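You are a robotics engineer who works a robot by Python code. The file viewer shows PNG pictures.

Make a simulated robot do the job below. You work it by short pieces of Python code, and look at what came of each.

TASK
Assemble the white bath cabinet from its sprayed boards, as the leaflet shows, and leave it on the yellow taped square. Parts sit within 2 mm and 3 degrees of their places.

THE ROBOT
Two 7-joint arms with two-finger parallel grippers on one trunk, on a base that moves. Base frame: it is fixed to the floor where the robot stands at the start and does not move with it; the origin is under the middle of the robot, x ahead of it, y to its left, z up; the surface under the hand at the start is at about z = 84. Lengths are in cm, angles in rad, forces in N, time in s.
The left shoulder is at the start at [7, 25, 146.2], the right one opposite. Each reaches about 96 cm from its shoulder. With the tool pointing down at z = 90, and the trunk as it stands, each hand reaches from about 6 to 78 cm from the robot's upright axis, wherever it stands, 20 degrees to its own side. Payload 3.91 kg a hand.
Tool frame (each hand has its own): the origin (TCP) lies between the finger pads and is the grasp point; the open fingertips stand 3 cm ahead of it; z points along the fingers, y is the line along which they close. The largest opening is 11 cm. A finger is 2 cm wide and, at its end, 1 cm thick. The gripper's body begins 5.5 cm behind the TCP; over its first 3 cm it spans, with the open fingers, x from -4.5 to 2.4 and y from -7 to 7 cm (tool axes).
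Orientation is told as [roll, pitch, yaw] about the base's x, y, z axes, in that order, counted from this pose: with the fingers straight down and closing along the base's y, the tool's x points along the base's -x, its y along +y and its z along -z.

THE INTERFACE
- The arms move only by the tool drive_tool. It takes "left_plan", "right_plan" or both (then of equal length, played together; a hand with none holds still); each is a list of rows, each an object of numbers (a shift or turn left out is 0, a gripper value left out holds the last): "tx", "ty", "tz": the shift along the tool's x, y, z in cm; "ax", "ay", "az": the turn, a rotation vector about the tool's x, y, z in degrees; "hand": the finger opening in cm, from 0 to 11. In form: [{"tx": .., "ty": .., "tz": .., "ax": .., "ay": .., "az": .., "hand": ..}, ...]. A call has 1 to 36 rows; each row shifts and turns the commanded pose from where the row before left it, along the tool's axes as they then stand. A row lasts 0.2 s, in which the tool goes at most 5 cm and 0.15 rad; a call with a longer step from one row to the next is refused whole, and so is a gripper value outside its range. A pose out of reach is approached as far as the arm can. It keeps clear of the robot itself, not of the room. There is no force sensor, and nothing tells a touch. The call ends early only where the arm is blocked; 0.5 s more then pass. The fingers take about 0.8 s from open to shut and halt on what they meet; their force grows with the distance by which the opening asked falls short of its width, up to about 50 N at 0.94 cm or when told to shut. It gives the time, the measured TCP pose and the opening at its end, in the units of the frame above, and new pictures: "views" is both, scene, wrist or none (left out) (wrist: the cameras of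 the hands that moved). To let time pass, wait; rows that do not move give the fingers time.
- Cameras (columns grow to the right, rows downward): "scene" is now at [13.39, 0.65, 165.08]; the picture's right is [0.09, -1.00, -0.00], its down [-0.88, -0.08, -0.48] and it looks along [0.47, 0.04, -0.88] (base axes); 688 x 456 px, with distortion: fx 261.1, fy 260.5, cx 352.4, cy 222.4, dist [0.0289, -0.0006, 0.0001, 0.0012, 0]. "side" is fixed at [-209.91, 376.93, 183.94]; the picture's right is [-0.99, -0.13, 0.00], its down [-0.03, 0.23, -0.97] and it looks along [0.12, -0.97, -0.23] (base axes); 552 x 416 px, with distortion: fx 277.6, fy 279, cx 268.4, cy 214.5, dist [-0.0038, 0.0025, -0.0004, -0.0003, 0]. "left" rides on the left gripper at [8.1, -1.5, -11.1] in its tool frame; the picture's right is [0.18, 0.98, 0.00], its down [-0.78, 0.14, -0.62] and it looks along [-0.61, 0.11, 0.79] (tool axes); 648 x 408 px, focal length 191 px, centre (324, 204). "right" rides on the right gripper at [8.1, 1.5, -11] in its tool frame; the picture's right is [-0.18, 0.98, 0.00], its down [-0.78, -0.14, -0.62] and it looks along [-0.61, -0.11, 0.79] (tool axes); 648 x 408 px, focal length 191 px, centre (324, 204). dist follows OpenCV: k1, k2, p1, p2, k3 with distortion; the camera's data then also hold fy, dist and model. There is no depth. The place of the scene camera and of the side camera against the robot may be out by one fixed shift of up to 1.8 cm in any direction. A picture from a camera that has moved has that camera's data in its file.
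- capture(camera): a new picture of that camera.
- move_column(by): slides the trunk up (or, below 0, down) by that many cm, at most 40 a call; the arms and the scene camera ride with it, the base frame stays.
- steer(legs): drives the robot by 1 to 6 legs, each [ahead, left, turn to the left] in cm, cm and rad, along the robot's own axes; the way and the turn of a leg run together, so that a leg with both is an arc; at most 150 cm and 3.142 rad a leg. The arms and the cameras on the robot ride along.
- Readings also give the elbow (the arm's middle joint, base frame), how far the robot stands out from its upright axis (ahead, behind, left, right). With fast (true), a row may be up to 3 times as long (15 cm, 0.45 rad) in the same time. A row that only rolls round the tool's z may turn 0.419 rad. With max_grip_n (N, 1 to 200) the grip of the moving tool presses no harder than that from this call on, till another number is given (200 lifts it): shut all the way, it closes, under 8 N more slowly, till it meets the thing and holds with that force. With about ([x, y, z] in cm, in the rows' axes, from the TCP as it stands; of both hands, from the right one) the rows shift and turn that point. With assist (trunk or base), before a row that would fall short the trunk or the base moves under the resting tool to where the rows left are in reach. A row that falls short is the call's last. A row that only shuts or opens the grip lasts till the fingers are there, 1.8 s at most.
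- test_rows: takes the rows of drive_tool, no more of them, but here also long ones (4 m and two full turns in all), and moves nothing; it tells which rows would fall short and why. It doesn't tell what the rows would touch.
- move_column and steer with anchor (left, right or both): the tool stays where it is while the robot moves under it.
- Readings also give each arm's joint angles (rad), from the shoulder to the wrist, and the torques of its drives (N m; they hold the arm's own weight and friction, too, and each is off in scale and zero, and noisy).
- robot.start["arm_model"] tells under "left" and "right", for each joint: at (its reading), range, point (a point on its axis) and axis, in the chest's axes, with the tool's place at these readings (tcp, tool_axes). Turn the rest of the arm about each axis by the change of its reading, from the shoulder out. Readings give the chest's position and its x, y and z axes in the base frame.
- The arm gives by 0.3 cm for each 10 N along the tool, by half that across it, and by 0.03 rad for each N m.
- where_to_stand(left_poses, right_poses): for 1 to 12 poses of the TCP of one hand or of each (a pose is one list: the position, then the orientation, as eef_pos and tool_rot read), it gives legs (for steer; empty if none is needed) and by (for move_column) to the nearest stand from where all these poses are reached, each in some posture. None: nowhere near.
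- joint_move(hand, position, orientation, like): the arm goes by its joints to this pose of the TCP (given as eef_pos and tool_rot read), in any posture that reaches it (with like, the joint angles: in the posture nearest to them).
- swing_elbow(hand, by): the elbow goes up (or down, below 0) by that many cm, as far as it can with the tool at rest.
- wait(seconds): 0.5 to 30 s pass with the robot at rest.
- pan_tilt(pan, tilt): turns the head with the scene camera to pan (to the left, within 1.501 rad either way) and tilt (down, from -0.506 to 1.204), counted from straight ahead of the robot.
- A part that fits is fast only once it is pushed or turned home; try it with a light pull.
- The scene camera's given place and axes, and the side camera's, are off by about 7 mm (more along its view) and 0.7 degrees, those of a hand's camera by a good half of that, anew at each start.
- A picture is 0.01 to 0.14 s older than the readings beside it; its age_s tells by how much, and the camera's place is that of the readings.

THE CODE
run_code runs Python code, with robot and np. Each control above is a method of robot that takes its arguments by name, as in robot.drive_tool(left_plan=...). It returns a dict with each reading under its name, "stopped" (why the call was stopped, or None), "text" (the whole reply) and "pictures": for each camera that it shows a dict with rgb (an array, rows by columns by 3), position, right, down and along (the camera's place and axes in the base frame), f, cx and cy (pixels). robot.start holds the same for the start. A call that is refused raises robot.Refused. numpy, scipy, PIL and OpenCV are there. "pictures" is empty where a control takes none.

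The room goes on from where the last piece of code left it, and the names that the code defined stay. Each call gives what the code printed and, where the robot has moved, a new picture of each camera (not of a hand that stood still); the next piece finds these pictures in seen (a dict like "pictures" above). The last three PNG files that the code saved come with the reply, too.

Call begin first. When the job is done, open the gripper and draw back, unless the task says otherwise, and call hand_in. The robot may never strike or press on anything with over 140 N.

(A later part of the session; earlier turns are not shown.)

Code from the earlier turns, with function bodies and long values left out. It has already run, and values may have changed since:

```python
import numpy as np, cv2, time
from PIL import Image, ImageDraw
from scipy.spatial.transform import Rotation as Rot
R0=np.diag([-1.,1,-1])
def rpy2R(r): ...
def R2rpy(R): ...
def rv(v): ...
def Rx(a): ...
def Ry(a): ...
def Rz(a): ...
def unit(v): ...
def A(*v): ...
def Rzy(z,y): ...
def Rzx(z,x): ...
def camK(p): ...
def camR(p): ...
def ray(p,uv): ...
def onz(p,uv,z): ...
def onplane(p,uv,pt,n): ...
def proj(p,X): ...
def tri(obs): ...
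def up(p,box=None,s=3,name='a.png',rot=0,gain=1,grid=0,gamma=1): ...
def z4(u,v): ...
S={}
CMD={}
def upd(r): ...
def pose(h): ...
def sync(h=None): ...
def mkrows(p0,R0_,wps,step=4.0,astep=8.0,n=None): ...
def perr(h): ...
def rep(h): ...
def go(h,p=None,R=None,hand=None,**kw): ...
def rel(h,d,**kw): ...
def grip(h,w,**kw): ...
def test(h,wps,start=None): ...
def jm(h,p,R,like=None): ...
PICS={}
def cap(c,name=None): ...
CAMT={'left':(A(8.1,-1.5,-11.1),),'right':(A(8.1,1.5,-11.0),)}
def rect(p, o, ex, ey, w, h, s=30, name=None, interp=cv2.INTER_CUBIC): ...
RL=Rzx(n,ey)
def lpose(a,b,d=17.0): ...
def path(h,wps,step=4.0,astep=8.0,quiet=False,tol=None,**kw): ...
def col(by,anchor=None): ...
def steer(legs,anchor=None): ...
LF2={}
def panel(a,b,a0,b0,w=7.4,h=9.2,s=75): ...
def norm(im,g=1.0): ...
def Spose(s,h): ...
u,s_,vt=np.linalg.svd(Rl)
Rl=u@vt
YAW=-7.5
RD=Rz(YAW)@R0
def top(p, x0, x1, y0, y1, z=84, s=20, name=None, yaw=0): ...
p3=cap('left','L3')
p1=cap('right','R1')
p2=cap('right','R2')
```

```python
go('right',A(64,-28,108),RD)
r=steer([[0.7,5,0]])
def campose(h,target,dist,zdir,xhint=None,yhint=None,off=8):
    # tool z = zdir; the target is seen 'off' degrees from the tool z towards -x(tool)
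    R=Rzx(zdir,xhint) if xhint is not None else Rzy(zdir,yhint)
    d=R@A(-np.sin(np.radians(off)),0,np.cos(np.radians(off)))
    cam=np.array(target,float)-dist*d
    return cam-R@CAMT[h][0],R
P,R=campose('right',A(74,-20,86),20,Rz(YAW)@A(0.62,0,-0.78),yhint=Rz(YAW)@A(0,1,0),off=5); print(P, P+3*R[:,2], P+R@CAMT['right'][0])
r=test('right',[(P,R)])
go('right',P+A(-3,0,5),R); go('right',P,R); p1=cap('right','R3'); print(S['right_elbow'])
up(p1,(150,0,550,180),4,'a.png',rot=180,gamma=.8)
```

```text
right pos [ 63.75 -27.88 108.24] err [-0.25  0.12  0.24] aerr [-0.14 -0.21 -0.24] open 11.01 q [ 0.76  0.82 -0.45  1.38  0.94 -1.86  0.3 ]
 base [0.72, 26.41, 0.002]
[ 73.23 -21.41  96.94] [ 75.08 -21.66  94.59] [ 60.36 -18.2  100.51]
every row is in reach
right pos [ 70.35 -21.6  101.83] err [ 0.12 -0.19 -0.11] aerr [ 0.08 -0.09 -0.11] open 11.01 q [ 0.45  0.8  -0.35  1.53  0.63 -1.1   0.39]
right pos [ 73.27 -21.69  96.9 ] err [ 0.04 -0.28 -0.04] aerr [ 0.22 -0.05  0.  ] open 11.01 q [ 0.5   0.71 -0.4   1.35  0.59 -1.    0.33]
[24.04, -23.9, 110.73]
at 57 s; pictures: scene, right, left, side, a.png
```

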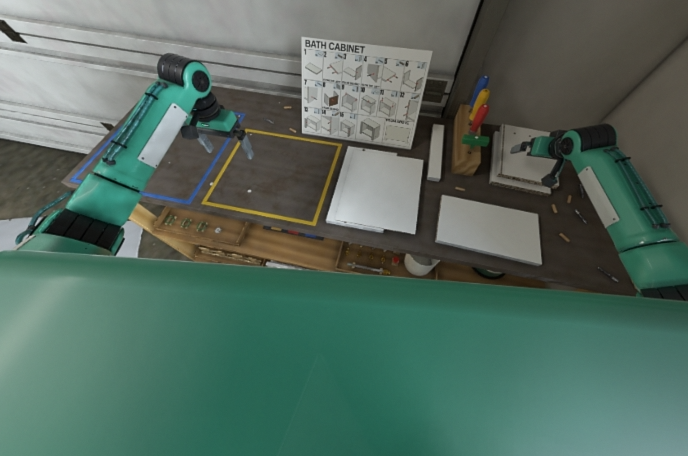

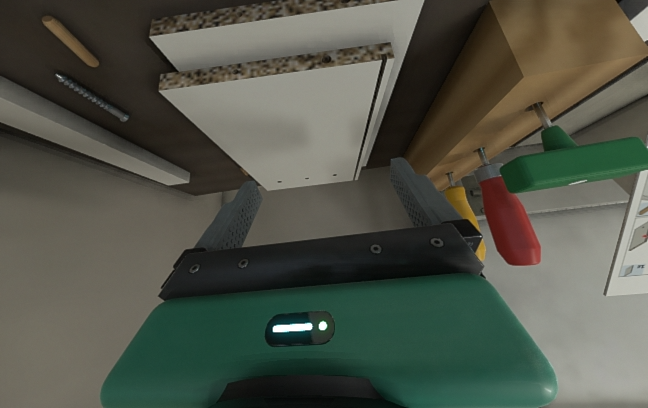

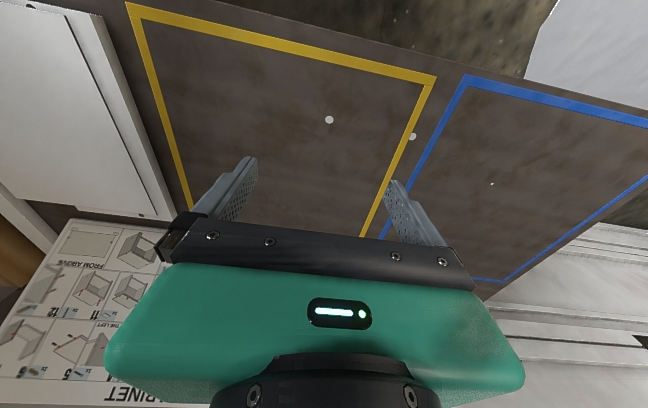

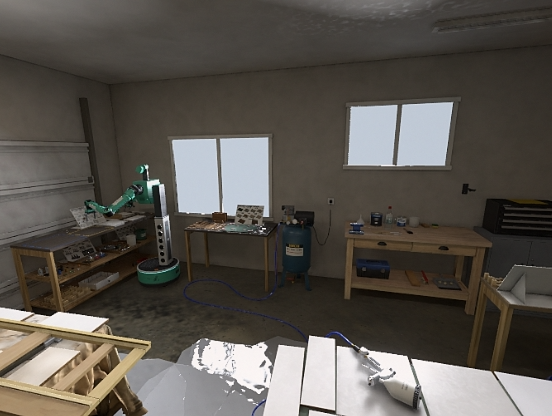

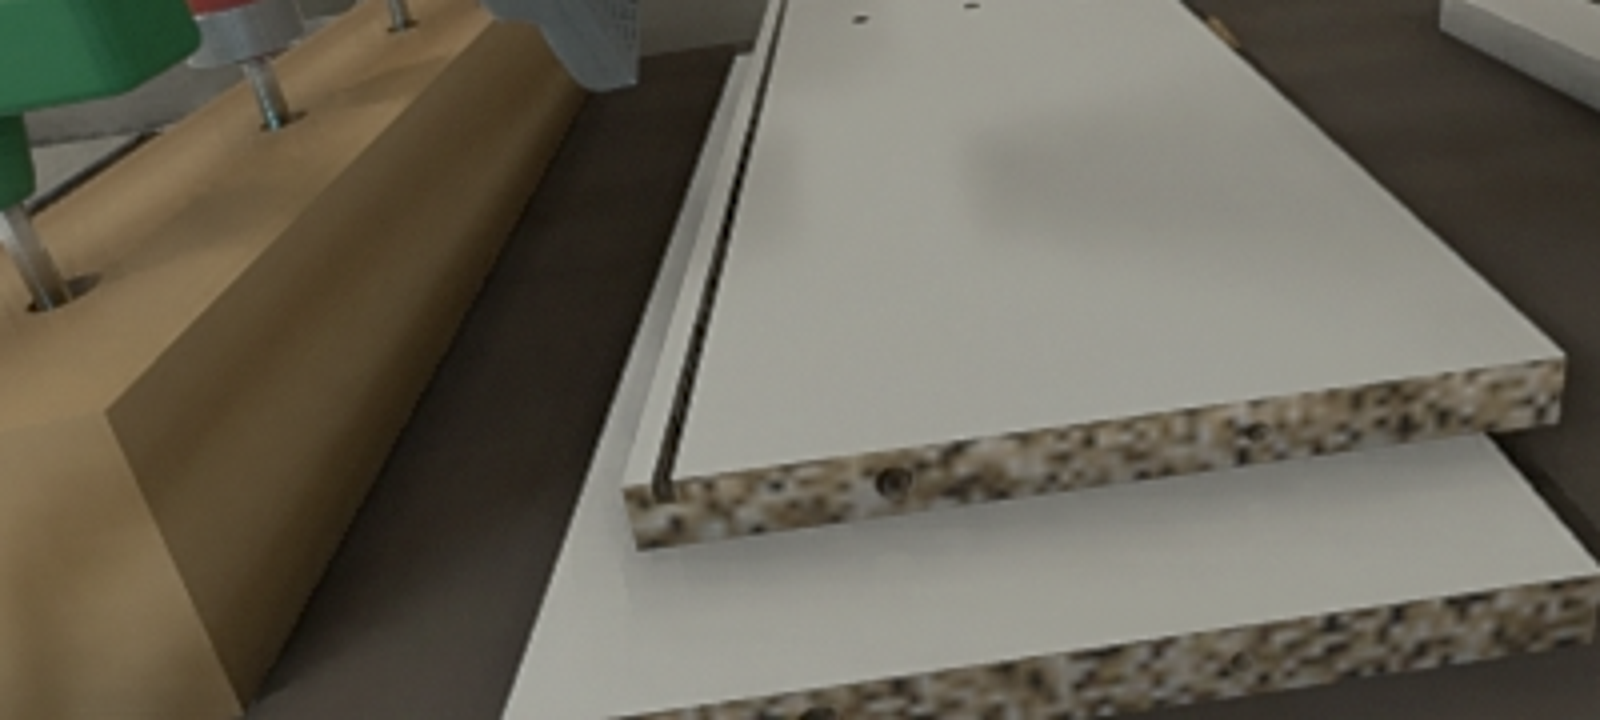

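```python
go('right',A(62,-18,112),Rz(YAW)@Ry(-25)@R0)
go('left',A(60,62,112),Rz(YAW)@Ry(-25)@R0)
pl=cap('left'); 
p=PICS['R1']
a=onz(p,(648-1283/2.5,260-442/2.5),84); b=onz(p,(648-420/2.5,260-648/2.5),84); print(a,b)
p=PICS['L1']; c=onz(p,(648-55/2.5,260-547/2.5),84); print(c, np.degrees(np.arctan2(*(c-a)[:2])))
r=steer([[3.5,28,-0.13]])
```

```text
right pos [ 62.27 -18.15 112.01] err [ 0.27 -0.15  0.01] aerr [-0.13 -0.2   0.29] open 11.01 q [ 0.51  0.91 -0.3   1.83  0.83 -1.59  0.5 ]
left pos [ 59.85  61.92 112.01] err [-0.15 -0.08  0.01] aerr [ 0.12  0.12 -0.13] open 10.98 q [ 0.5   0.81 -0.33  1.97  0.83 -1.66  0.4 ]
[ 35.87 -49.94  84.  ] [ 41.08 -11.39  84.  ]
[50.86 60.85 84.  ] 7.7054504614310275
 base [5.92, 54.66, -0.136]
at 63 s; pictures: scene, right, left, side
```

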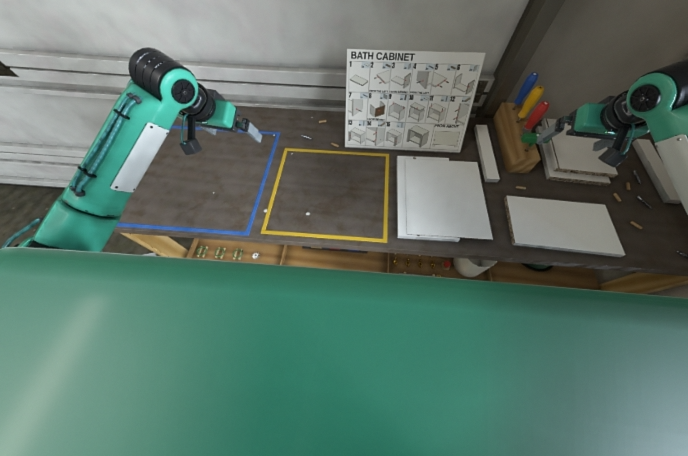

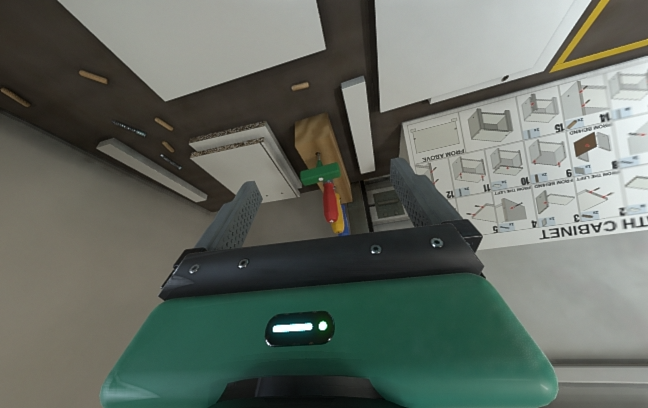

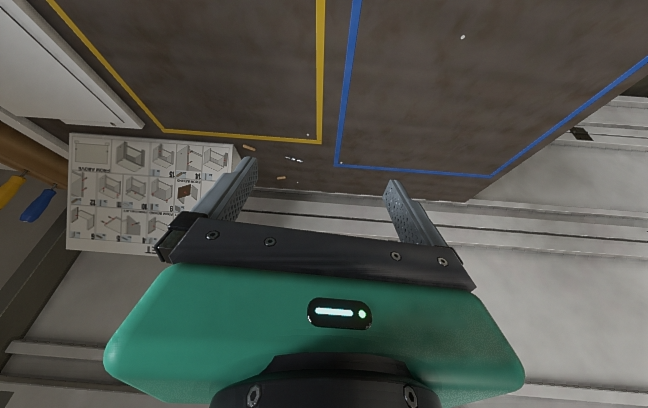

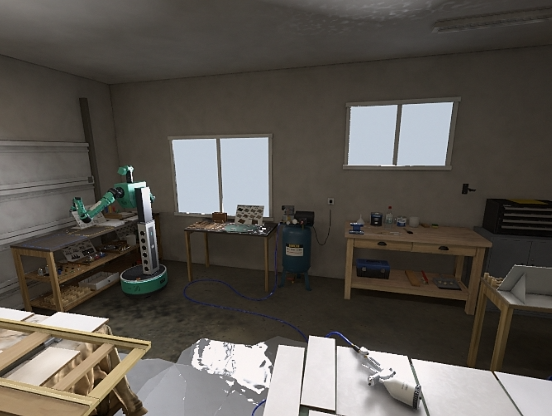

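```python
lib4=r'''
WR=Rz(-7.7)
def pose(h,s=None):
    s=s or S
    return WR.T@np.array(s[h+'_eef_pos'],float), WR.T@rpy2R(s[h+'_tool_rot'])
def base():
    x,y,t=S['robot x, y, heading']; v=WR.T@A(x,y,0); return A(v[0],v[1],np.degrees(t)+7.7)
def elbow(h): return WR.T@np.array(S[h+'_elbow'])
def Q(h): return np.array(S[h+'_joint angles'])
def jm(h,p,R,like=None):
    kw={} if like is None else {'like':[float(x) for x in like]}
    r=upd(robot.joint_move(hand=h,position=[float(x) for x in WR@p],orientation=[float(x) for x in R2rpy(WR@R)],**kw))
    sync(h)
    if np.linalg.norm(pose(h)[0]-p)>0.6: print('jm off',pose(h)[0]-p)
    else: CMD[h]=(np.array(p,float),R)
    rep(h); return r
CORR={'left':(np.zeros(3),np.eye(3)),'right':(np.zeros(3),np.eye(3)),'scene':(np.zeros(3),np.eye(3))}
def toW(p,c):
    q=dict(p); q['cam']=c
    q['rawP']=WR.T@np.array(p['position']); q['rawR']=WR.T@camR(p)
    return recorr(q)
def recorr(q):
    dt,dR=CORR.get(q['cam'],(np.zeros(3),np.eye(3)))
    setcam(q,q['rawP']+q['rawR']@dt,q['rawR']@dR); return q
def setcam(q,P,R):
    q['position']=P; q['right'],q['down'],q['along']=R.T; return q
def cap(c,name=None):
    r=upd(robot.capture(camera=c)); p=toW(r['pictures'][c],c)
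    p['S']=dict(S); p['CMD']=dict(CMD)
    if name: PICS[name]=p
    return p
def top(p,x0,x1,y0,y1,z=84,s=20,name=None):
    return rect(p,A(x1,y1,z),A(0,-1,0),A(-1,0,0),y1-y0,x1-x0,s,name)
AM=robot.start['arm_model']
def chestT(s=None):
    s=s or S
    M=np.array(s['chest axes']).T; u,_,vt=np.linalg.svd(M)
    return WR.T@np.array(s['chest position']), WR.T@(u@vt)
def _rod(a,t):
    K=np.array([[0,-a[2],a[1]],[a[2],0,-a[0]],[-a[1],a[0],0]]); return np.eye(3)+np.sin(t)*K+(1-np.cos(t))*K@K
AMN={h:dict(at=np.array(m['at']),rng=np.array(m['range']),pt=np.array(m['point']),ax=np.array([unit(a) for a in m['axis']]),tcp=np.array(m['tcp']),R=np.array(m['tool_axes']).T) for h,m in AM.items()}
def fk(h,q,ch=None):
    m=AMN[h]; t,R=ch if ch is not None else chestT()
    pts=[];axs=[]
    for i in range(7):
        pts.append(t+R@m['pt'][i]); axs.append(R@m['ax'][i])
        Ri=_rod(m['ax'][i],q[i]-m['at'][i]); t=t+R@(m['pt'][i]-Ri@m['pt'][i]); R=R@Ri
    return t+R@m['tcp'],R@m['R'],np.array(pts),np.array(axs)
def jac(h,q,ch=None):
    p,R,pts,axs=fk(h,q,ch); return np.vstack([np.cross(axs,p-pts).T,axs.T]),p,R
def ik(h,p,R,q0=None,ch=None,it=60,marg=0.03,center=0.0):
    ch=ch if ch is not None else chestT()
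    q=np.array(Q(h) if q0 is None else q0,float); rng=AMN[h]['rng']; lo=rng[:,0]+marg; hi=rng[:,1]-marg
    mid=(lo+hi)/2; half=(hi-lo)/2
    for k in range(it):
        J,pc,Rc=jac(h,q,ch); e=np.r_[(p-pc)/30,Rot.from_matrix(R@Rc.T).as_rotvec()]; J=J.copy(); J[:3]/=30
        free=np.ones(7)
        for _ in range(3):
            Jf=J*free; Ji=Jf.T@np.linalg.inv(Jf@Jf.T+1e-3*np.eye(6)); dq=Ji@e
            if center and k<it-10: dq+=free*((np.eye(7)-Ji@Jf)@(-center*((q-mid)/half)**5))
            bad=((q>=hi-1e-6)&(dq>0))|((q<=lo+1e-6)&(dq<0))
            if not bad.any(): break
            free[bad]=0
        n=np.abs(dq).max()
        if n>0.4: dq*=0.4/n
        q=np.clip(q+dq,lo,hi)
        if not center and np.linalg.norm(e)<2e-4: break
    pc,Rc,pts,_=fk(h,q,ch)
    return q,np.linalg.norm(p-pc)+30*np.linalg.norm(Rot.from_matrix(R@Rc.T).as_rotvec())
def margin(h,q):
    rng=AMN[h]['rng']; return np.minimum(q-rng[:,0],rng[:,1]-q)
def chest_at(x,y,th=0,z=None):
    z=chestT()[0][2] if z is None else z
    return A(x,y,z)+Rz(th)@A(0.5,0,0),Rz(th)
def iks(h,p,R,ch=None,n=12,seed=0,show=True):
    rs=np.random.RandomState(seed); rng=AMN[h]['rng']; out=[]
    for i in range(n):
        q0=Q(h) if i==0 else rng[:,0]+(rng[:,1]-rng[:,0])*(0.15+0.7*rs.rand(7))
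        q,e=ik(h,p,R,q0,ch,it=70,center=0.5)
        if e<0.2 and not any(np.abs(q-o).max()<0.3 for o in out): out.append(q)
    if show:
        for q in out: print(q,'marg %.2f'%margin(h,q).min(),'elb',fk(h,q,ch)[2][3])
        if not out: print('no ik')
    return out
def gobase(x,y,th=0,anchor=None):
    b=base(); d=Rz(-b[2])@A(x-b[0],y-b[1],0); legs=[]
    if np.linalg.norm(d)>0.3: legs.append([d[0],d[1],0])
    if abs(th-b[2])>0.7: legs.append([0,0,np.radians(th-b[2])])
    if legs: steer(legs,anchor)
    print('baseW',base())
def rep(h):
    e,a=perr(h); print(h,'pos',pose(h)[0],'err',e,'aerr',a,'open',S[h+'_opening'],'q',Q(h),'elb',np.round(elbow(h)))
'''
open('lib4.py','w').write(lib4); exec(lib4)
sync(); print(base())
for h in ['left','right']: print(fk(h,Q(h))[0],pose(h)[0])
sc=cap('scene','sc3')
for uv in [(308,213.5),(265,211),(292,153),(213,192.5),(261,233),(388,242),(389,154),(285,148.5)]: print(uv,onz(sc,uv,84))
im=top(sc,35,105,-55,130,84,8,'a.png')
```

```text
[-1.46 54.96 -0.09]
[ 57.28  90.83 112.13] [ 57.62  90.94 111.82]
[ 59.79  10.76 112.34] [ 60.25  10.83 112.12]
(308, 213.5) [52.72 73.97 84.  ]
(265, 211) [52.41 87.81 84.  ]
(292, 153) [77.56 84.11 84.  ]
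(213, 192.5) [ 57.89 106.63  84.  ]
(261, 233) [44.59 87.07 84.  ]
(388, 242) [45.02 48.32 84.  ]
(389, 154) [80.25 48.84 84.  ]
(285, 148.5) [79.49 87.11 84.  ]
at 63 s; pictures: a.png
```

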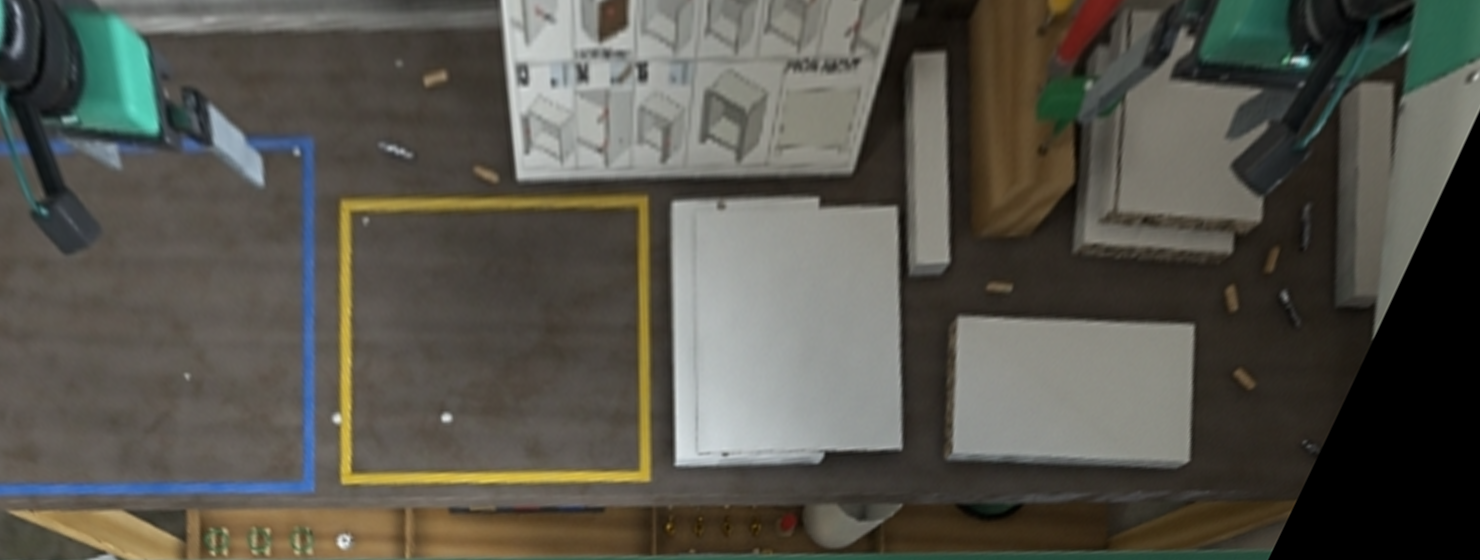

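```python
lib5=r'''
def handpts(h,op=11):
    s=-1 if h=='left' else 1
    P=[(x,y*(op/2+1),3) for x in(-1,1) for y in(-1,1)]
    P+=[(x,y,z) for x in(-4.5,2.4) for y in(-7,7) for z in(-5.5,-8.5)]
    P+=[(x,y,z) for x in(-4.5,3.5) for y in(-10.5,10.5) for z in(-8.5,-13)]
    P+=[(x,s*1.5+y,z) for x in(6,11.5) for y in(-2.5,2.5) for z in(-9,-15)]
    P+=[(x,y,-19.2) for x in(-6,6) for y in(-6,6)]
    return np.array(P,float)
def minz(h,p,R,op=11): return (handpts(h,op)@R.T+p)[:,2].min()
def _on(M): u,_,vt=np.linalg.svd(M); return u@vt
CAMN={'left':(A(8.1,-1.5,-11.1),_on(np.c_[[0.1779,0.9841,0],[-0.776,0.1415,-0.6147],[-0.6051,0.1079,0.7888]])),
      'right':(A(8.1,1.5,-11.0),_on(np.c_[[-0.1779,0.9841,0],[-0.776,-0.1415,-0.6147],[-0.6051,-0.1079,0.7888]]))}
def viewpose(h,X,R,uv,dist):
    d=unit([(uv[0]-324)/190.9,(uv[1]-204)/190.9,1]); d=R@CAMN[h][1]@d
    return np.array(X,float)-dist*d-R@CAMN[h][0]
def trace(h,wps,q0=None,p0=None,ch=None,marg=0.03):
    q=Q(h) if q0 is None else q0
    rows,poses=mkrows(*(p0 or CMD[h]),wps,5,12); worst=0; mz=1e9
    for p,R in poses:
        q,e=ik(h,p,R,q,ch,it=25,marg=marg); worst=max(worst,e); mz=min(mz,minz(h,p,R))
    return q,worst,mz
def okrows(h,wps):
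    rows,poses=mkrows(*CMD[h],wps,1000,1000)
    t=robot.test_rows(**{h+'_plan':rows})['text']; return t.startswith('every row'),t
'''
open('lib5.py','w').write(lib5); exec(lib5)
gobase(-3,70)
DOT=A(52.7,74,84)
def calib_run(h,N,seed,yaw0):
    rs=np.random.RandomState(seed); out=[]; tries=0
    while len(out)<N and tries<600:
        tries+=1
        R=Rx(rs.uniform(-30,30))@Ry(rs.uniform(-40,10))@Rz(yaw0+rs.uniform(-80,80))@R0
        uv=(rs.uniform(130,520),rs.uniform(15,140)); P=viewpose(h,DOT,R,uv,rs.uniform(17,28))
        if minz(h,P,R)<87.5 or P[0]>68 or P[0]<40: continue
        q,w,mz=trace(h,[(P,R)],marg=0.1)
        if w>0.1 or mz<87.3: continue
        if not okrows(h,[(P,R)])[0]: continue
        go(h,P,R,quiet=True); upd(robot.wait(seconds=0.5)); out.append(cap(h))
    print(len(out),tries); return out
t=time.time()
CL=calib_run('left',30,1,-10)
print(time.time()-t)
go('left',A(55,102,110),Ry(-20)@R0)
def sheet(ims,ncol,name):
    ims=[np.asarray(i) for i in ims]
    while len(ims)%ncol: ims.append(np.zeros_like(ims[0]))
    Image.fromarray(np.vstack([np.hstack(ims[i:i+ncol]) for i in range(0,len(ims),ncol)])).save(name)
sheet([top(p,DOT[0]-2.5,DOT[0]+2.5,DOT[1]-2.5,DOT[1]+2.5,84,30) for p in CL],10,'a.png')
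```

```text
base [6.76, 70.01, -0.132]
baseW [-2.68 70.28  0.14]
30 53
70.66044878959656
left pos [ 54.8  101.94 109.9 ] err [-0.2  -0.06 -0.1 ] aerr [0.27 0.   0.52] open 10.98 q [ 0.6   0.84 -0.56  2.    0.84 -1.68  0.69] elb [ 21. 124. 115.]
at 152 s; pictures: scene, right, left, side, a.png
```

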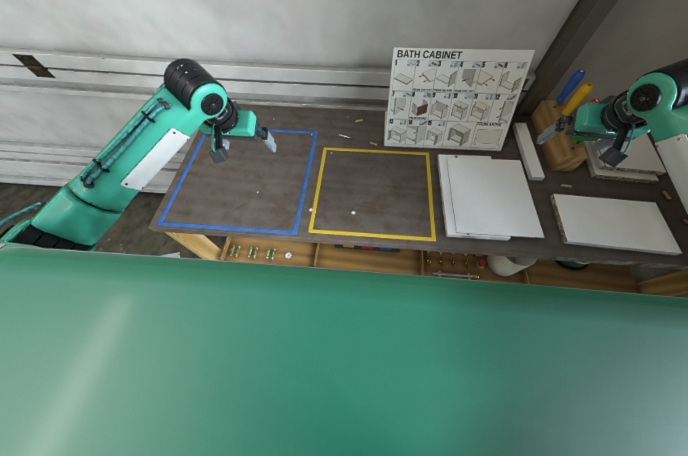

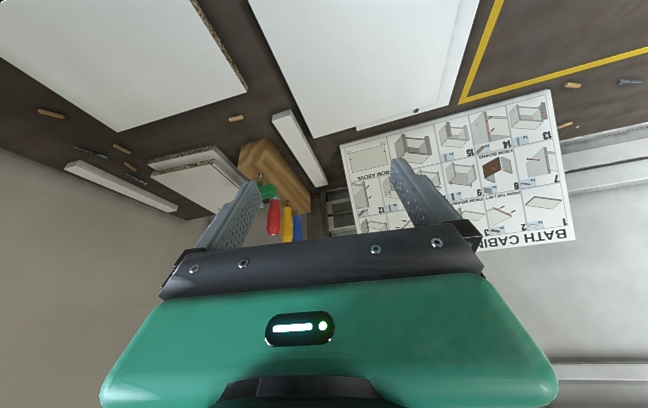

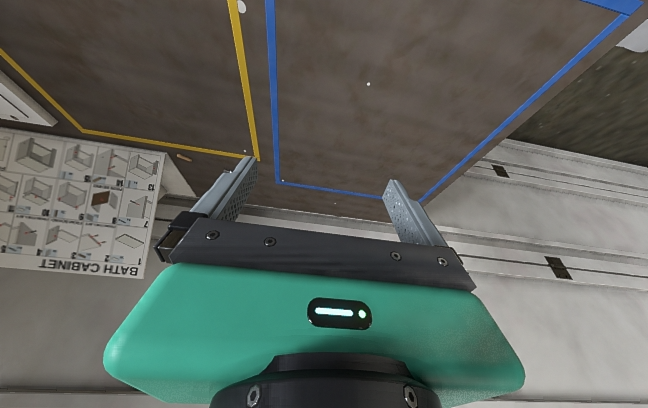

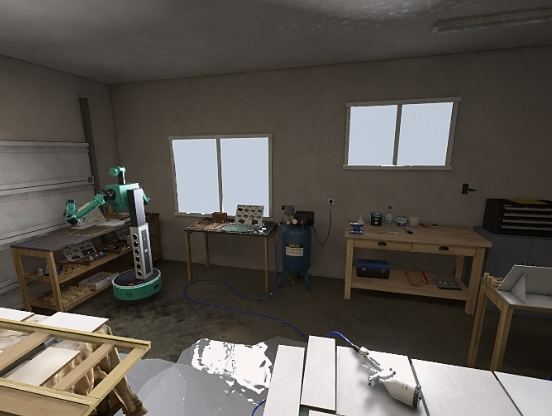

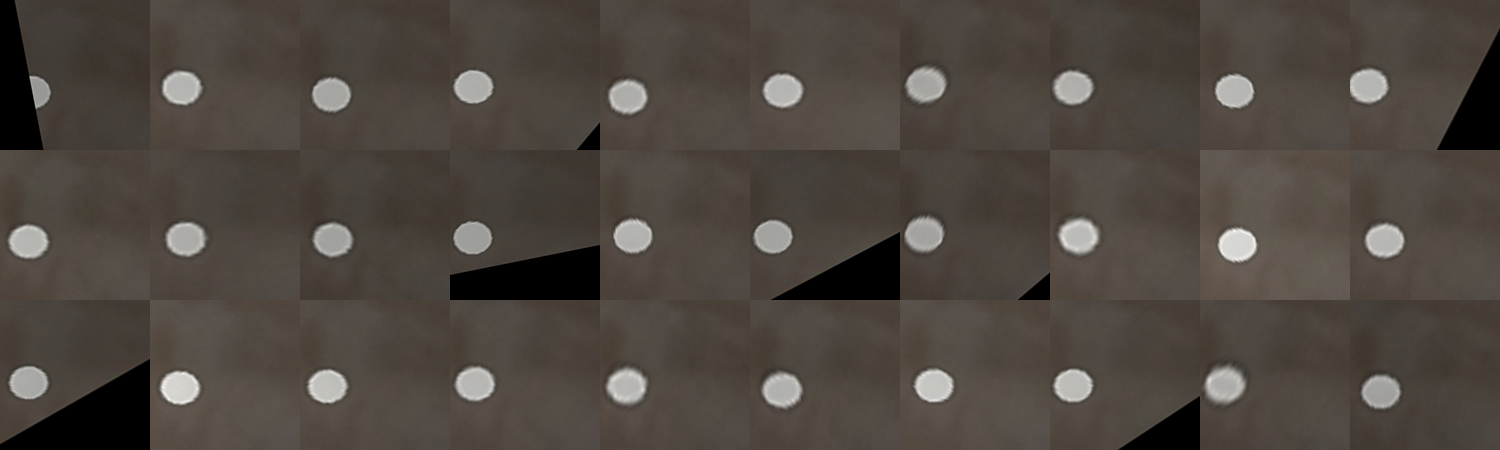

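```python
DOT=A(52.2,75.5,84)
go('left',A(50,112,110),Ry(-20)@R0)
go('right',A(55,60,108),Ry(-20)@R0)
CR=calib_run('right',30,2,10)
go('right',A(55,45,110),Ry(-20)@R0)
sheet([top(p,DOT[0]-2.5,DOT[0]+2.5,DOT[1]-2.5,DOT[1]+2.5,84,30) for p in CR],10,'a.png')
```

```text
left pos [ 49.8  112.02 110.06] err [-0.2   0.02  0.06] aerr [0.27 0.   0.52] open 10.98 q [ 0.36  1.13 -0.36  2.06  1.01 -1.49  0.6 ] elb [ 12. 131. 121.]
right pos [ 54.9   60.01 107.75] err [-0.1   0.01 -0.25] aerr [-0.11  0.   -0.19] open 11.01 q [ 0.68  0.34 -0.76  1.92  0.49 -1.9   0.87] elb [ 29.  33. 108.]
30 49
right pos [ 54.7   45.04 109.85] err [-0.3   0.04 -0.15] aerr [-0.11  0.06 -0.25] open 11.01 q [ 1.3   0.95 -1.49  2.01  1.05 -1.35  1.11] elb [ 28.  14. 131.]
at 236 s; pictures: scene, right, left, side, a.png
```

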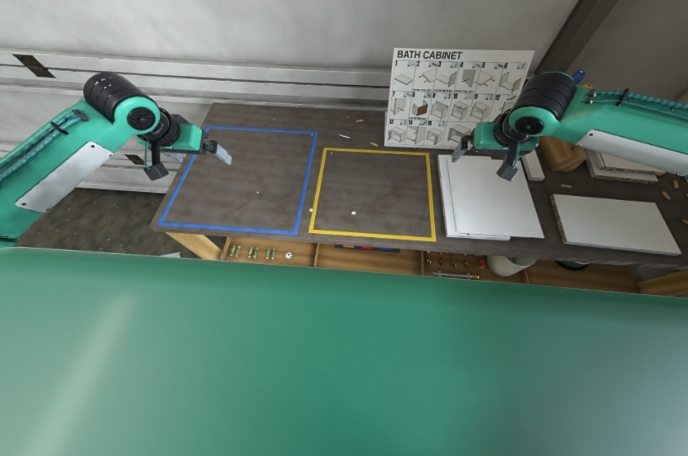

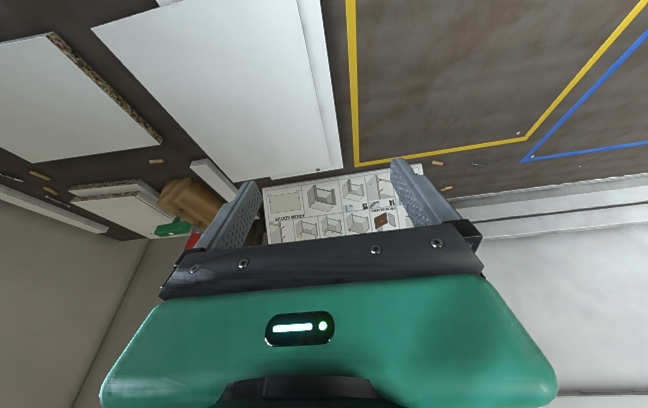

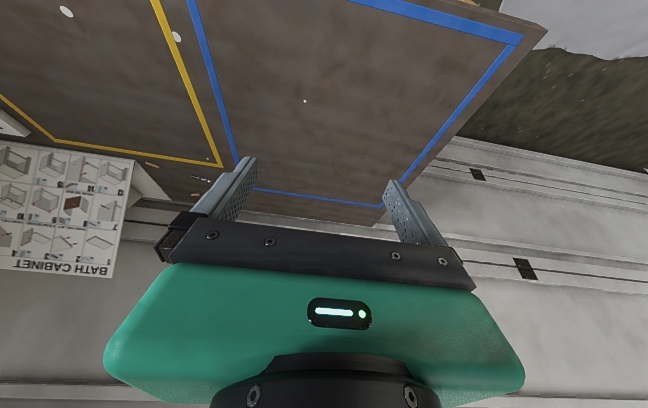

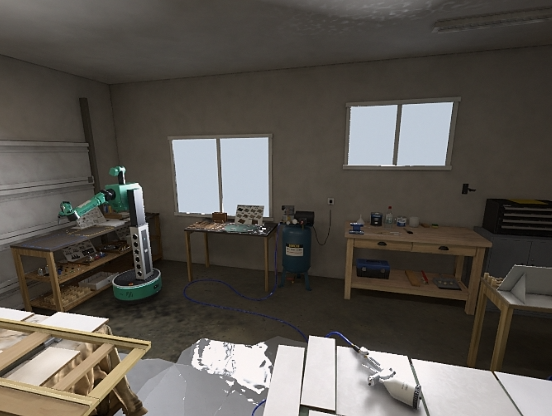

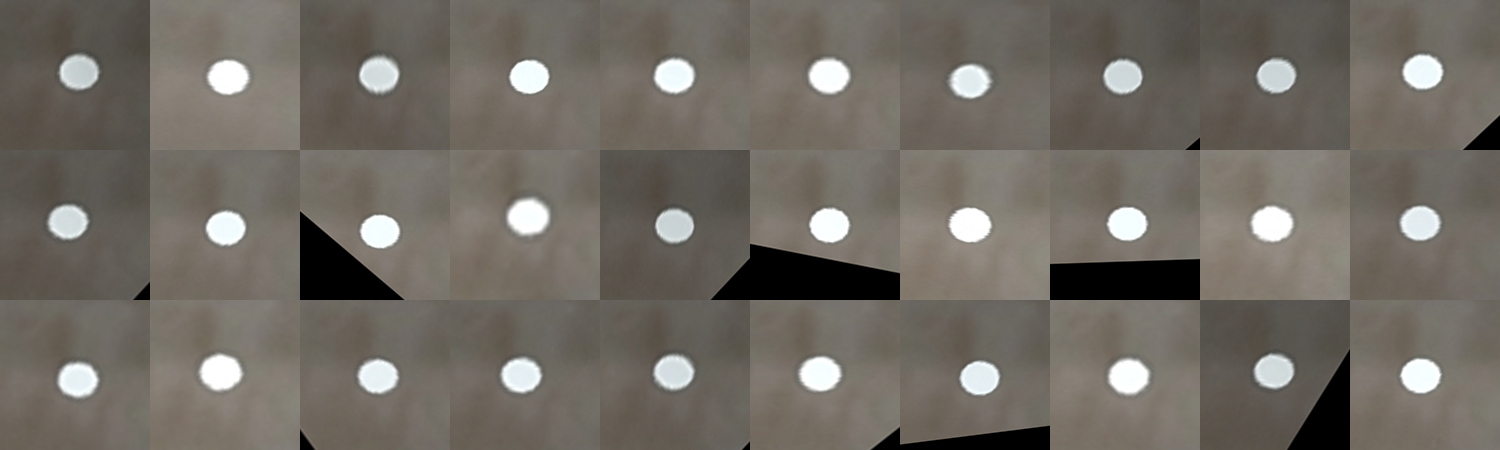

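```python
from scipy.optimize import least_squares
def occl(h,uv,m=0):
    u,v=uv
    if not(6<u<642 and 6<v<402): return True
    poly=np.array([(100,408),(100,340),(150,240),(190,205),(240,150),(262,152),(262,215),(382,230),(382,175),(405,175),(450,240),(480,258),(530,360),(530,408)],np.float32)
    if h=='right': poly=np.c_[648-poly[:,0],poly[:,1]].astype(np.float32); poly=np.vstack([poly[:3],[(480,205)],poly[4:]]).astype(np.float32) if False else poly
    return cv2.pointPolygonTest(poly,(float(u),float(v)),True)>-12-m
LM={'d1':(52.2,75.5),'d3':(77.2,85.6),'d4':(57.4,108.1),'y1':(44.9,88.0),'y2':(45.2,50.3),'y3':(79.3,50.7),'y4':(78.6,88.1),'b1':(43.8,93),'b2':(86.3,93.3)}
def patch(p,c,r=2.0,s=20,z=84): 
    return cv2.cvtColor(top(p,c[0]-r,c[0]+r,c[1]-r,c[1]+r,z,s),cv2.COLOR_RGB2GRAY).astype(np.float32)
def vis(p,c,r=1.6):
    X=[(c[0]+a,c[1]+b,84) for a in(-r,r) for b in(-r,r)]
    if np.any((np.array(X)-p['position'])@p['along']<1): return False
    return not any(occl(p['cam'],uv) for uv in proj(p,X))
OBS=[];tem={}
for k,c in LM.items():
    ps=[p for p in CL+CR if vis(p,c) and np.linalg.norm(p['position']-A(*c,84))<42]
    if len(ps)<3: continue
    ref=min([p for p in ps if p['cam']=='right'] or ps,key=lambda p:np.linalg.norm(p['position']-A(*c,84)))
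    T=patch(ref,c,1.4); tem[k]=patch(ref,c,2.2); n=0
    for p in ps:
        I=patch(p,c,2.4); m=cv2.matchTemplate(I,T,cv2.TM_CCOEFF_NORMED); j,i=np.unravel_index(m.argmax(),m.shape)
        if m.max()<0.8 or min(i,j)==0 or max(i,j)==m.shape[0]-1: continue
        di=0.5*(m[j,i-1]-m[j,i+1])/(m[j,i-1]-2*m[j,i]+m[j,i+1]); dj=0.5*(m[j-1,i]-m[j+1,i])/(m[j-1,i]-2*m[j,i]+m[j+1,i])
        X=A(c[0]-(j+dj-20)/20,c[1]-(i+di-20)/20,84); OBS.append((k,p,proj(p,X))); n+=1
    print(k,len(ps),n)
sheet([t.astype(np.uint8) for t in tem.values()],len(tem),'a.png')
keys=list(tem)
def srcpose(p,src):
    h=p['cam']
    if src=='cam': return p['rawP'],p['rawR']
    P,R=pose(h,p['S']); Pt,Rt=P+R@CAMN[h][0],R@CAMN[h][1]
    if src=='tcp': return Pt,Rt
    return (Pt+p['rawP'])/2,_on(Rt+p['rawR'])
def fit(src,intr=False):
    SP=[srcpose(p,src) for k,p,uv in OBS]
    def res(x):
        r=[]
        D={h:(x[6*i:6*i+3],rv(x[6*i+3:6*i+6])) for i,h in enumerate(['left','right'])}
        for (k,p,uv),(P,R) in zip(OBS,SP):
            dt,dR=D[p['cam']]; i=keys.index(k); X=A(x[17+2*i],x[18+2*i],x[12])
            Xc=(R@dR).T@(X-P-R@dt); f=190.9+x[13+(p['cam']=='right')]
            r+=list(Xc[:2]/Xc[2]*f+A(323.5,203.5)+x[15:17]-uv)
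        return np.r_[r,x[13:17]*(0.01 if intr else 1000)]
    x0=np.r_[np.zeros(12),84,np.zeros(4),np.array([LM[k] for k in keys]).ravel()]
    s=least_squares(res,x0,loss='soft_l1'); r=res(s.x)[:-4]
    print(src,intr,'rms',r.std(),s.x[:17]); return s.x,r
for src in ['cam','tcp','avg']: x,r=fit(src)
x,r=fit('avg',True)
```

```text
d1 49 49
d3 13 13
d4 8 8
y1 20 20
y2 8 8
y3 5 5
y4 11 11
b1 20 20
b2 3 3
cam False rms 0.6373986951287388 [-0.04  0.09 -0.19  0.5   0.03  0.14  0.2   0.02  0.1   0.52 -0.16 -0.39 84.03  0.   -0.   -0.   -0.  ]
tcp False rms 0.7007923344360728 [-0.04  0.21 -0.17  0.69  0.08  0.19  0.18  0.04  0.14  0.47 -0.3  -0.39 84.06  0.    0.   -0.   -0.  ]
avg False rms 0.47015579240187294 [-0.04  0.16 -0.18  0.61  0.06  0.16  0.19  0.03  0.12  0.5  -0.22 -0.4  84.05  0.    0.   -0.   -0.  ]
avg True rms 0.46240501884659785 [-0.07  0.14 -0.19  0.7   0.05  0.14  0.15  0.02  0.1   0.63 -0.22 -0.41 84.05  0.27  0.45 -0.34 -0.58]
at 236 s; pictures: a.png
```

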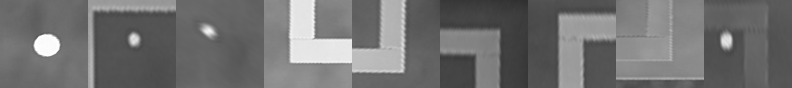

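```python
x,r=fit('avg')
print({k:x[17+2*i:19+2*i] for i,k in enumerate(keys)})
CAL={h:(CAMN[h][0]+CAMN[h][1]@x[6*i:6*i+3],CAMN[h][1]@rv(x[6*i+3:6*i+6])) for i,h in enumerate(['left','right'])}
import pickle; pickle.dump(CAL,open('cal.pk','wb')); print(CAL)
ZT=84.05
lib6=r'''
def fuse(p):
    h=p['cam']
    if h not in CAL: return p
    P,R=pose(h,p['S']); Rc=p['rawR']@CAMN[h][1].T
    Rm=_on(R+Rc); Pc=(P+R@CAMN[h][0]+p['rawP'])/2
    p['tcp']=((P+p['rawP']-Rm@CAMN[h][0])/2,Rm)
    return settcp(p,*p['tcp'])
def settcp(p,P,R):
    h=p['cam']; p['tcp']=(P,R); p['cx']=323.5; p['cy']=203.5; p['f']=190.9
    return setcam(p,P+R@CAL[h][0],R@CAL[h][1])
def cap(c,name=None):
    r=upd(robot.capture(camera=c)); p=toW(r['pictures'][c],c)
    p['S']=dict(S); p['CMD']=dict(CMD); fuse(p)
    if name: PICS[name]=p
    return p
def overlay(p,pts=(),segs=(),box=None,s=3,name='a.png',rot=0,gamma=1,gain=1,grid=0):
    im=up(p,box,s,None,gamma=gamma,gain=gain,grid=grid); d=ImageDraw.Draw(im); b=[int(v) for v in box] if box is not None else (0,0)
    T=lambda uv:((uv[0]-b[0]+.5)*s,(uv[1]-b[1]+.5)*s)
    ok=lambda X:(np.array(X)-p['position'])@p['along']>0.5
    for X in pts:
        if not ok(X): continue
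        u,v=T(proj(p,X)); d.line([(u-5,v),(u+5,v)],fill=(255,0,0)); d.line([(u,v-5),(u,v+5)],fill=(255,0,0))
    for sg in segs:
        if ok(sg[0]) and ok(sg[1]): d.line([T(proj(p,sg[0])),T(proj(p,sg[1]))],fill=sg[2] if len(sg)>2 else (0,255,255))
    if rot: im=im.rotate(rot,expand=True)
    if name: im.save(name)
    return im
def boxsegs(P,R,lo,hi,col=(0,255,255)):
    c=lambda i,j,k:np.array(P)+R@A((lo,hi)[i][0],(lo,hi)[j][1],(lo,hi)[k][2]); out=[]
    for a in(0,1):
        for b in(0,1): out+=[(c(0,a,b),c(1,a,b),col),(c(a,0,b),c(a,1,b),col),(c(a,b,0),c(a,b,1),col)]
    return out
def vcam(p,X,upv=(0,0,1),half=3.0,N=500):
    # a virtual camera at the same place, aimed at X, 'half' cm to each side
    d=np.array(X,float)-p['position']; dist=np.linalg.norm(d); z=d/dist
    u=np.array(upv,float); y=-(u-z*(u@z)); y=unit(y); x=np.cross(y,z)
    img=rect(p,np.array(X)-half*x-half*y,x,y,2*half+1e-6,2*half+1e-6,N/(2*half))
    return dict(rgb=img,position=p['position'],right=x,down=y,along=z,f=dist*N/(2*half),cx=N/2-.5,cy=N/2-.5,cam='v')
def sheet(ims,ncol,name='a.png'):
    ims=[np.asarray(i) for i in ims]; H=max(i.shape[0] for i in ims); W_=max(i.shape[1] for i in ims)
    ims=[np.pad(i,((0,H-i.shape[0]),(0,W_-i.shape[1]))+((0,0),)*(i.ndim-2)) for i in ims]
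    while len(ims)%ncol: ims.append(np.zeros_like(ims[0]))
    Image.fromarray(np.vstack([np.hstack(ims[i:i+ncol]) for i in range(0,len(ims),ncol)])).save(name)
'''
open('lib6.py','w').write(lib6); exec(lib6)
for p in CL+CR: fuse(p)
for i in range(4):
    r=upd(robot.pan_tilt(pan=0.02*(i%2),tilt=0.95)); p=cap('left'); print(pose('left')[0],p['rawP'],p['tcp'][0],S['clock'])
# right gripper side-on
Rr=Rzx([0,0,-1],[-1,0,0])
go('right',A(52,60,98),Rr)
Rl_=Rzx([0,-0.87,-0.5],[0,-0.5,0.87])
Rl_=Rzx([0.1,-0.95,-0.3],[-1,0,0])
P=viewpose('left',A(50,60,106),Rl_,(324,70),36); print(P,minz('left',P,Rl_)); print(trace('left',[(P,Rl_)]))
```

```text
avg False rms 0.47015579240187294 [-0.04  0.16 -0.18  0.61  0.06  0.16  0.19  0.03  0.12  0.5  -0.22 -0.4  84.05  0.    0.   -0.   -0.  ]
{'d1': array([52.16, 75.7 ]), 'd3': array([76.98, 85.83]), 'd4': array([ 56.99, 107.84]), 'y1': array([44.86, 88.05]), 'y2': array([45.34, 50.37]), 'y3': array([79.19, 50.75]), 'y4': array([78.37, 88.3 ]), 'b1': array([43.76, 93.02]), 'b2': array([85.86, 93.4 ])}
{'left': (array([  8.08,  -1.54, -11.34]), array([[ 0.18, -0.78, -0.6 ],
       [ 0.98,  0.14,  0.11],
       [-0.  , -0.61,  0.8 ]])), 'right': (array([  7.97,   1.67, -10.93]), array([[-0.17, -0.78, -0.6 ],
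       [ 0.98, -0.14, -0.11],
       [ 0.01, -0.61,  0.79]]))}
[ 49.81 112.16 110.1 ] [ 38.31 110.69 117.84] [ 49.75 112.23 110.13] 236.8
[ 49.81 112.16 110.11] [ 38.31 110.69 117.84] [ 49.75 112.23 110.13] 237.8
[ 49.81 112.16 110.1 ] [ 38.31 110.69 117.84] [ 49.75 112.23 110.13] 238.8
[ 49.81 112.16 110.1 ] [ 38.31 110.69 117.84] [ 49.75 112.23 110.13] 239.8
right pos [51.58 59.71 97.93] err [-0.42 -0.29 -0.07] aerr [ 0.06 -0.06 -0.26] open 11.01 q [ 1.18  0.55 -1.57  1.73  1.2  -1.42  1.22] elb [ 36.  26. 123.]
[ 53.81  84.55 112.48] 104.90899560482913
(array([ 0.39,  0.51, -0.28,  1.77,  1.71, -1.28,  0.52]), np.float64(6.990727526357342e-06), np.float64(104.72089973766674))
at 241 s; pictures: scene, right, side
```

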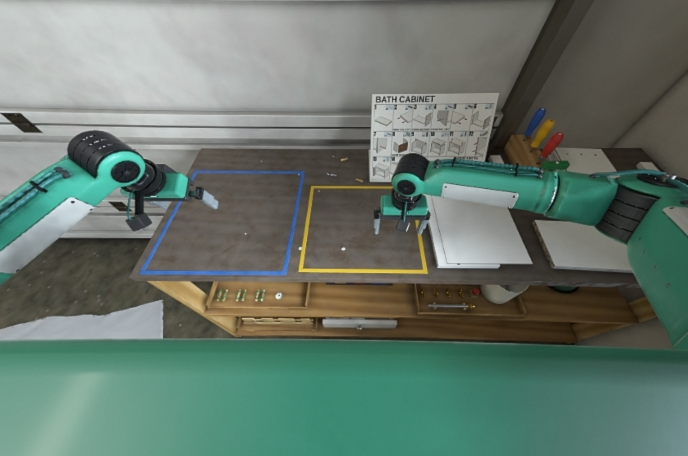

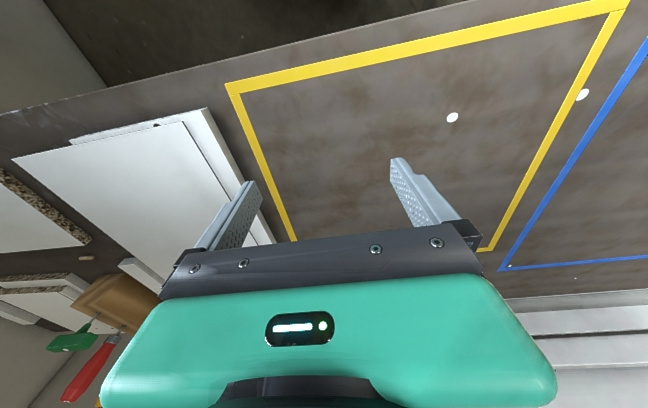

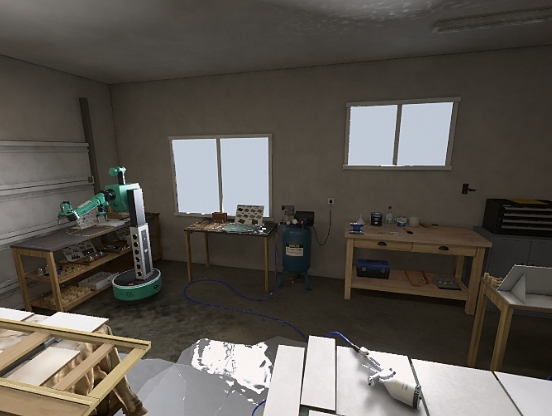

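```python
go('left',P,Rl_); p=cap('left'); pr=cap('right'); Pg,Rg=pr['tcp']
def gview(p,Pg,Rg,plane,name=None):
    # rectified on the tool's plane, with cm grid
    ex_=Rg[:,0] if plane=='x' else Rg[:,1]
    im=rect(p,Pg-15*ex_-28*Rg[:,2],ex_,Rg[:,2],30,33,24); im=Image.fromarray(im); d=ImageDraw.Draw(im)
    for a in range(-14,15,2):
        d.text(((a+15)*24-4,0),str(a),fill=(255,255,0))
        for b in range(-26,5,2): d.ellipse([(a+15)*24-1,(b+28)*24-1,(a+15)*24+1,(b+28)*24+1],fill=(255,0,0))
    for b in range(-26,5,2): d.text((0,(b+28)*24-5),str(b),fill=(255,255,0))
    return im
i1=gview(p,Pg,Rg,'x')
go('right',A(52,60,98),Rz(-90)@R0); p=cap('left'); pr=cap('right'); Pg,Rg=pr['tcp']
i2=gview(p,Pg,Rg,'y')
sheet([i1,i2],2,'a.png')
P0,R0_=pr['tcp']
segs=boxsegs(P0,R0_,(-1,5.5,-2),(1,6.5,3))+boxsegs(P0,R0_,(-1,-6.5,-2),(1,-5.5,3))
i1=overlay(pr,segs=segs,box=(170,130,490,260),s=5,name=None)
P0,R0_=p['tcp']
segs=boxsegs(P0,R0_,(-1,5.5,-2),(1,6.5,3))+boxsegs(P0,R0_,(-1,-6.5,-2),(1,-5.5,3))
i2=overlay(p,segs=segs,box=(160,130,480,260),s=5,name=None)
sheet([i1,i2],1,'b.png')
```

```text
left pos [ 53.49  84.46 112.54] err [-0.33 -0.09  0.06] aerr [0.05 0.24 0.57] open 10.98 q [ 0.38  0.53 -0.28  1.81  1.71 -1.26  0.55] elb [ 19. 115. 105.]
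right pos [51.96 59.75 97.93] err [-0.04 -0.25 -0.07] aerr [-0.06  0.11 -0.22] open 11.01 q [ 1.03  0.53 -1.39  1.72  1.1  -1.54  2.73] elb [ 35.  27. 119.]
at 245 s; pictures: scene, right, left, side, a.png, b.png
```

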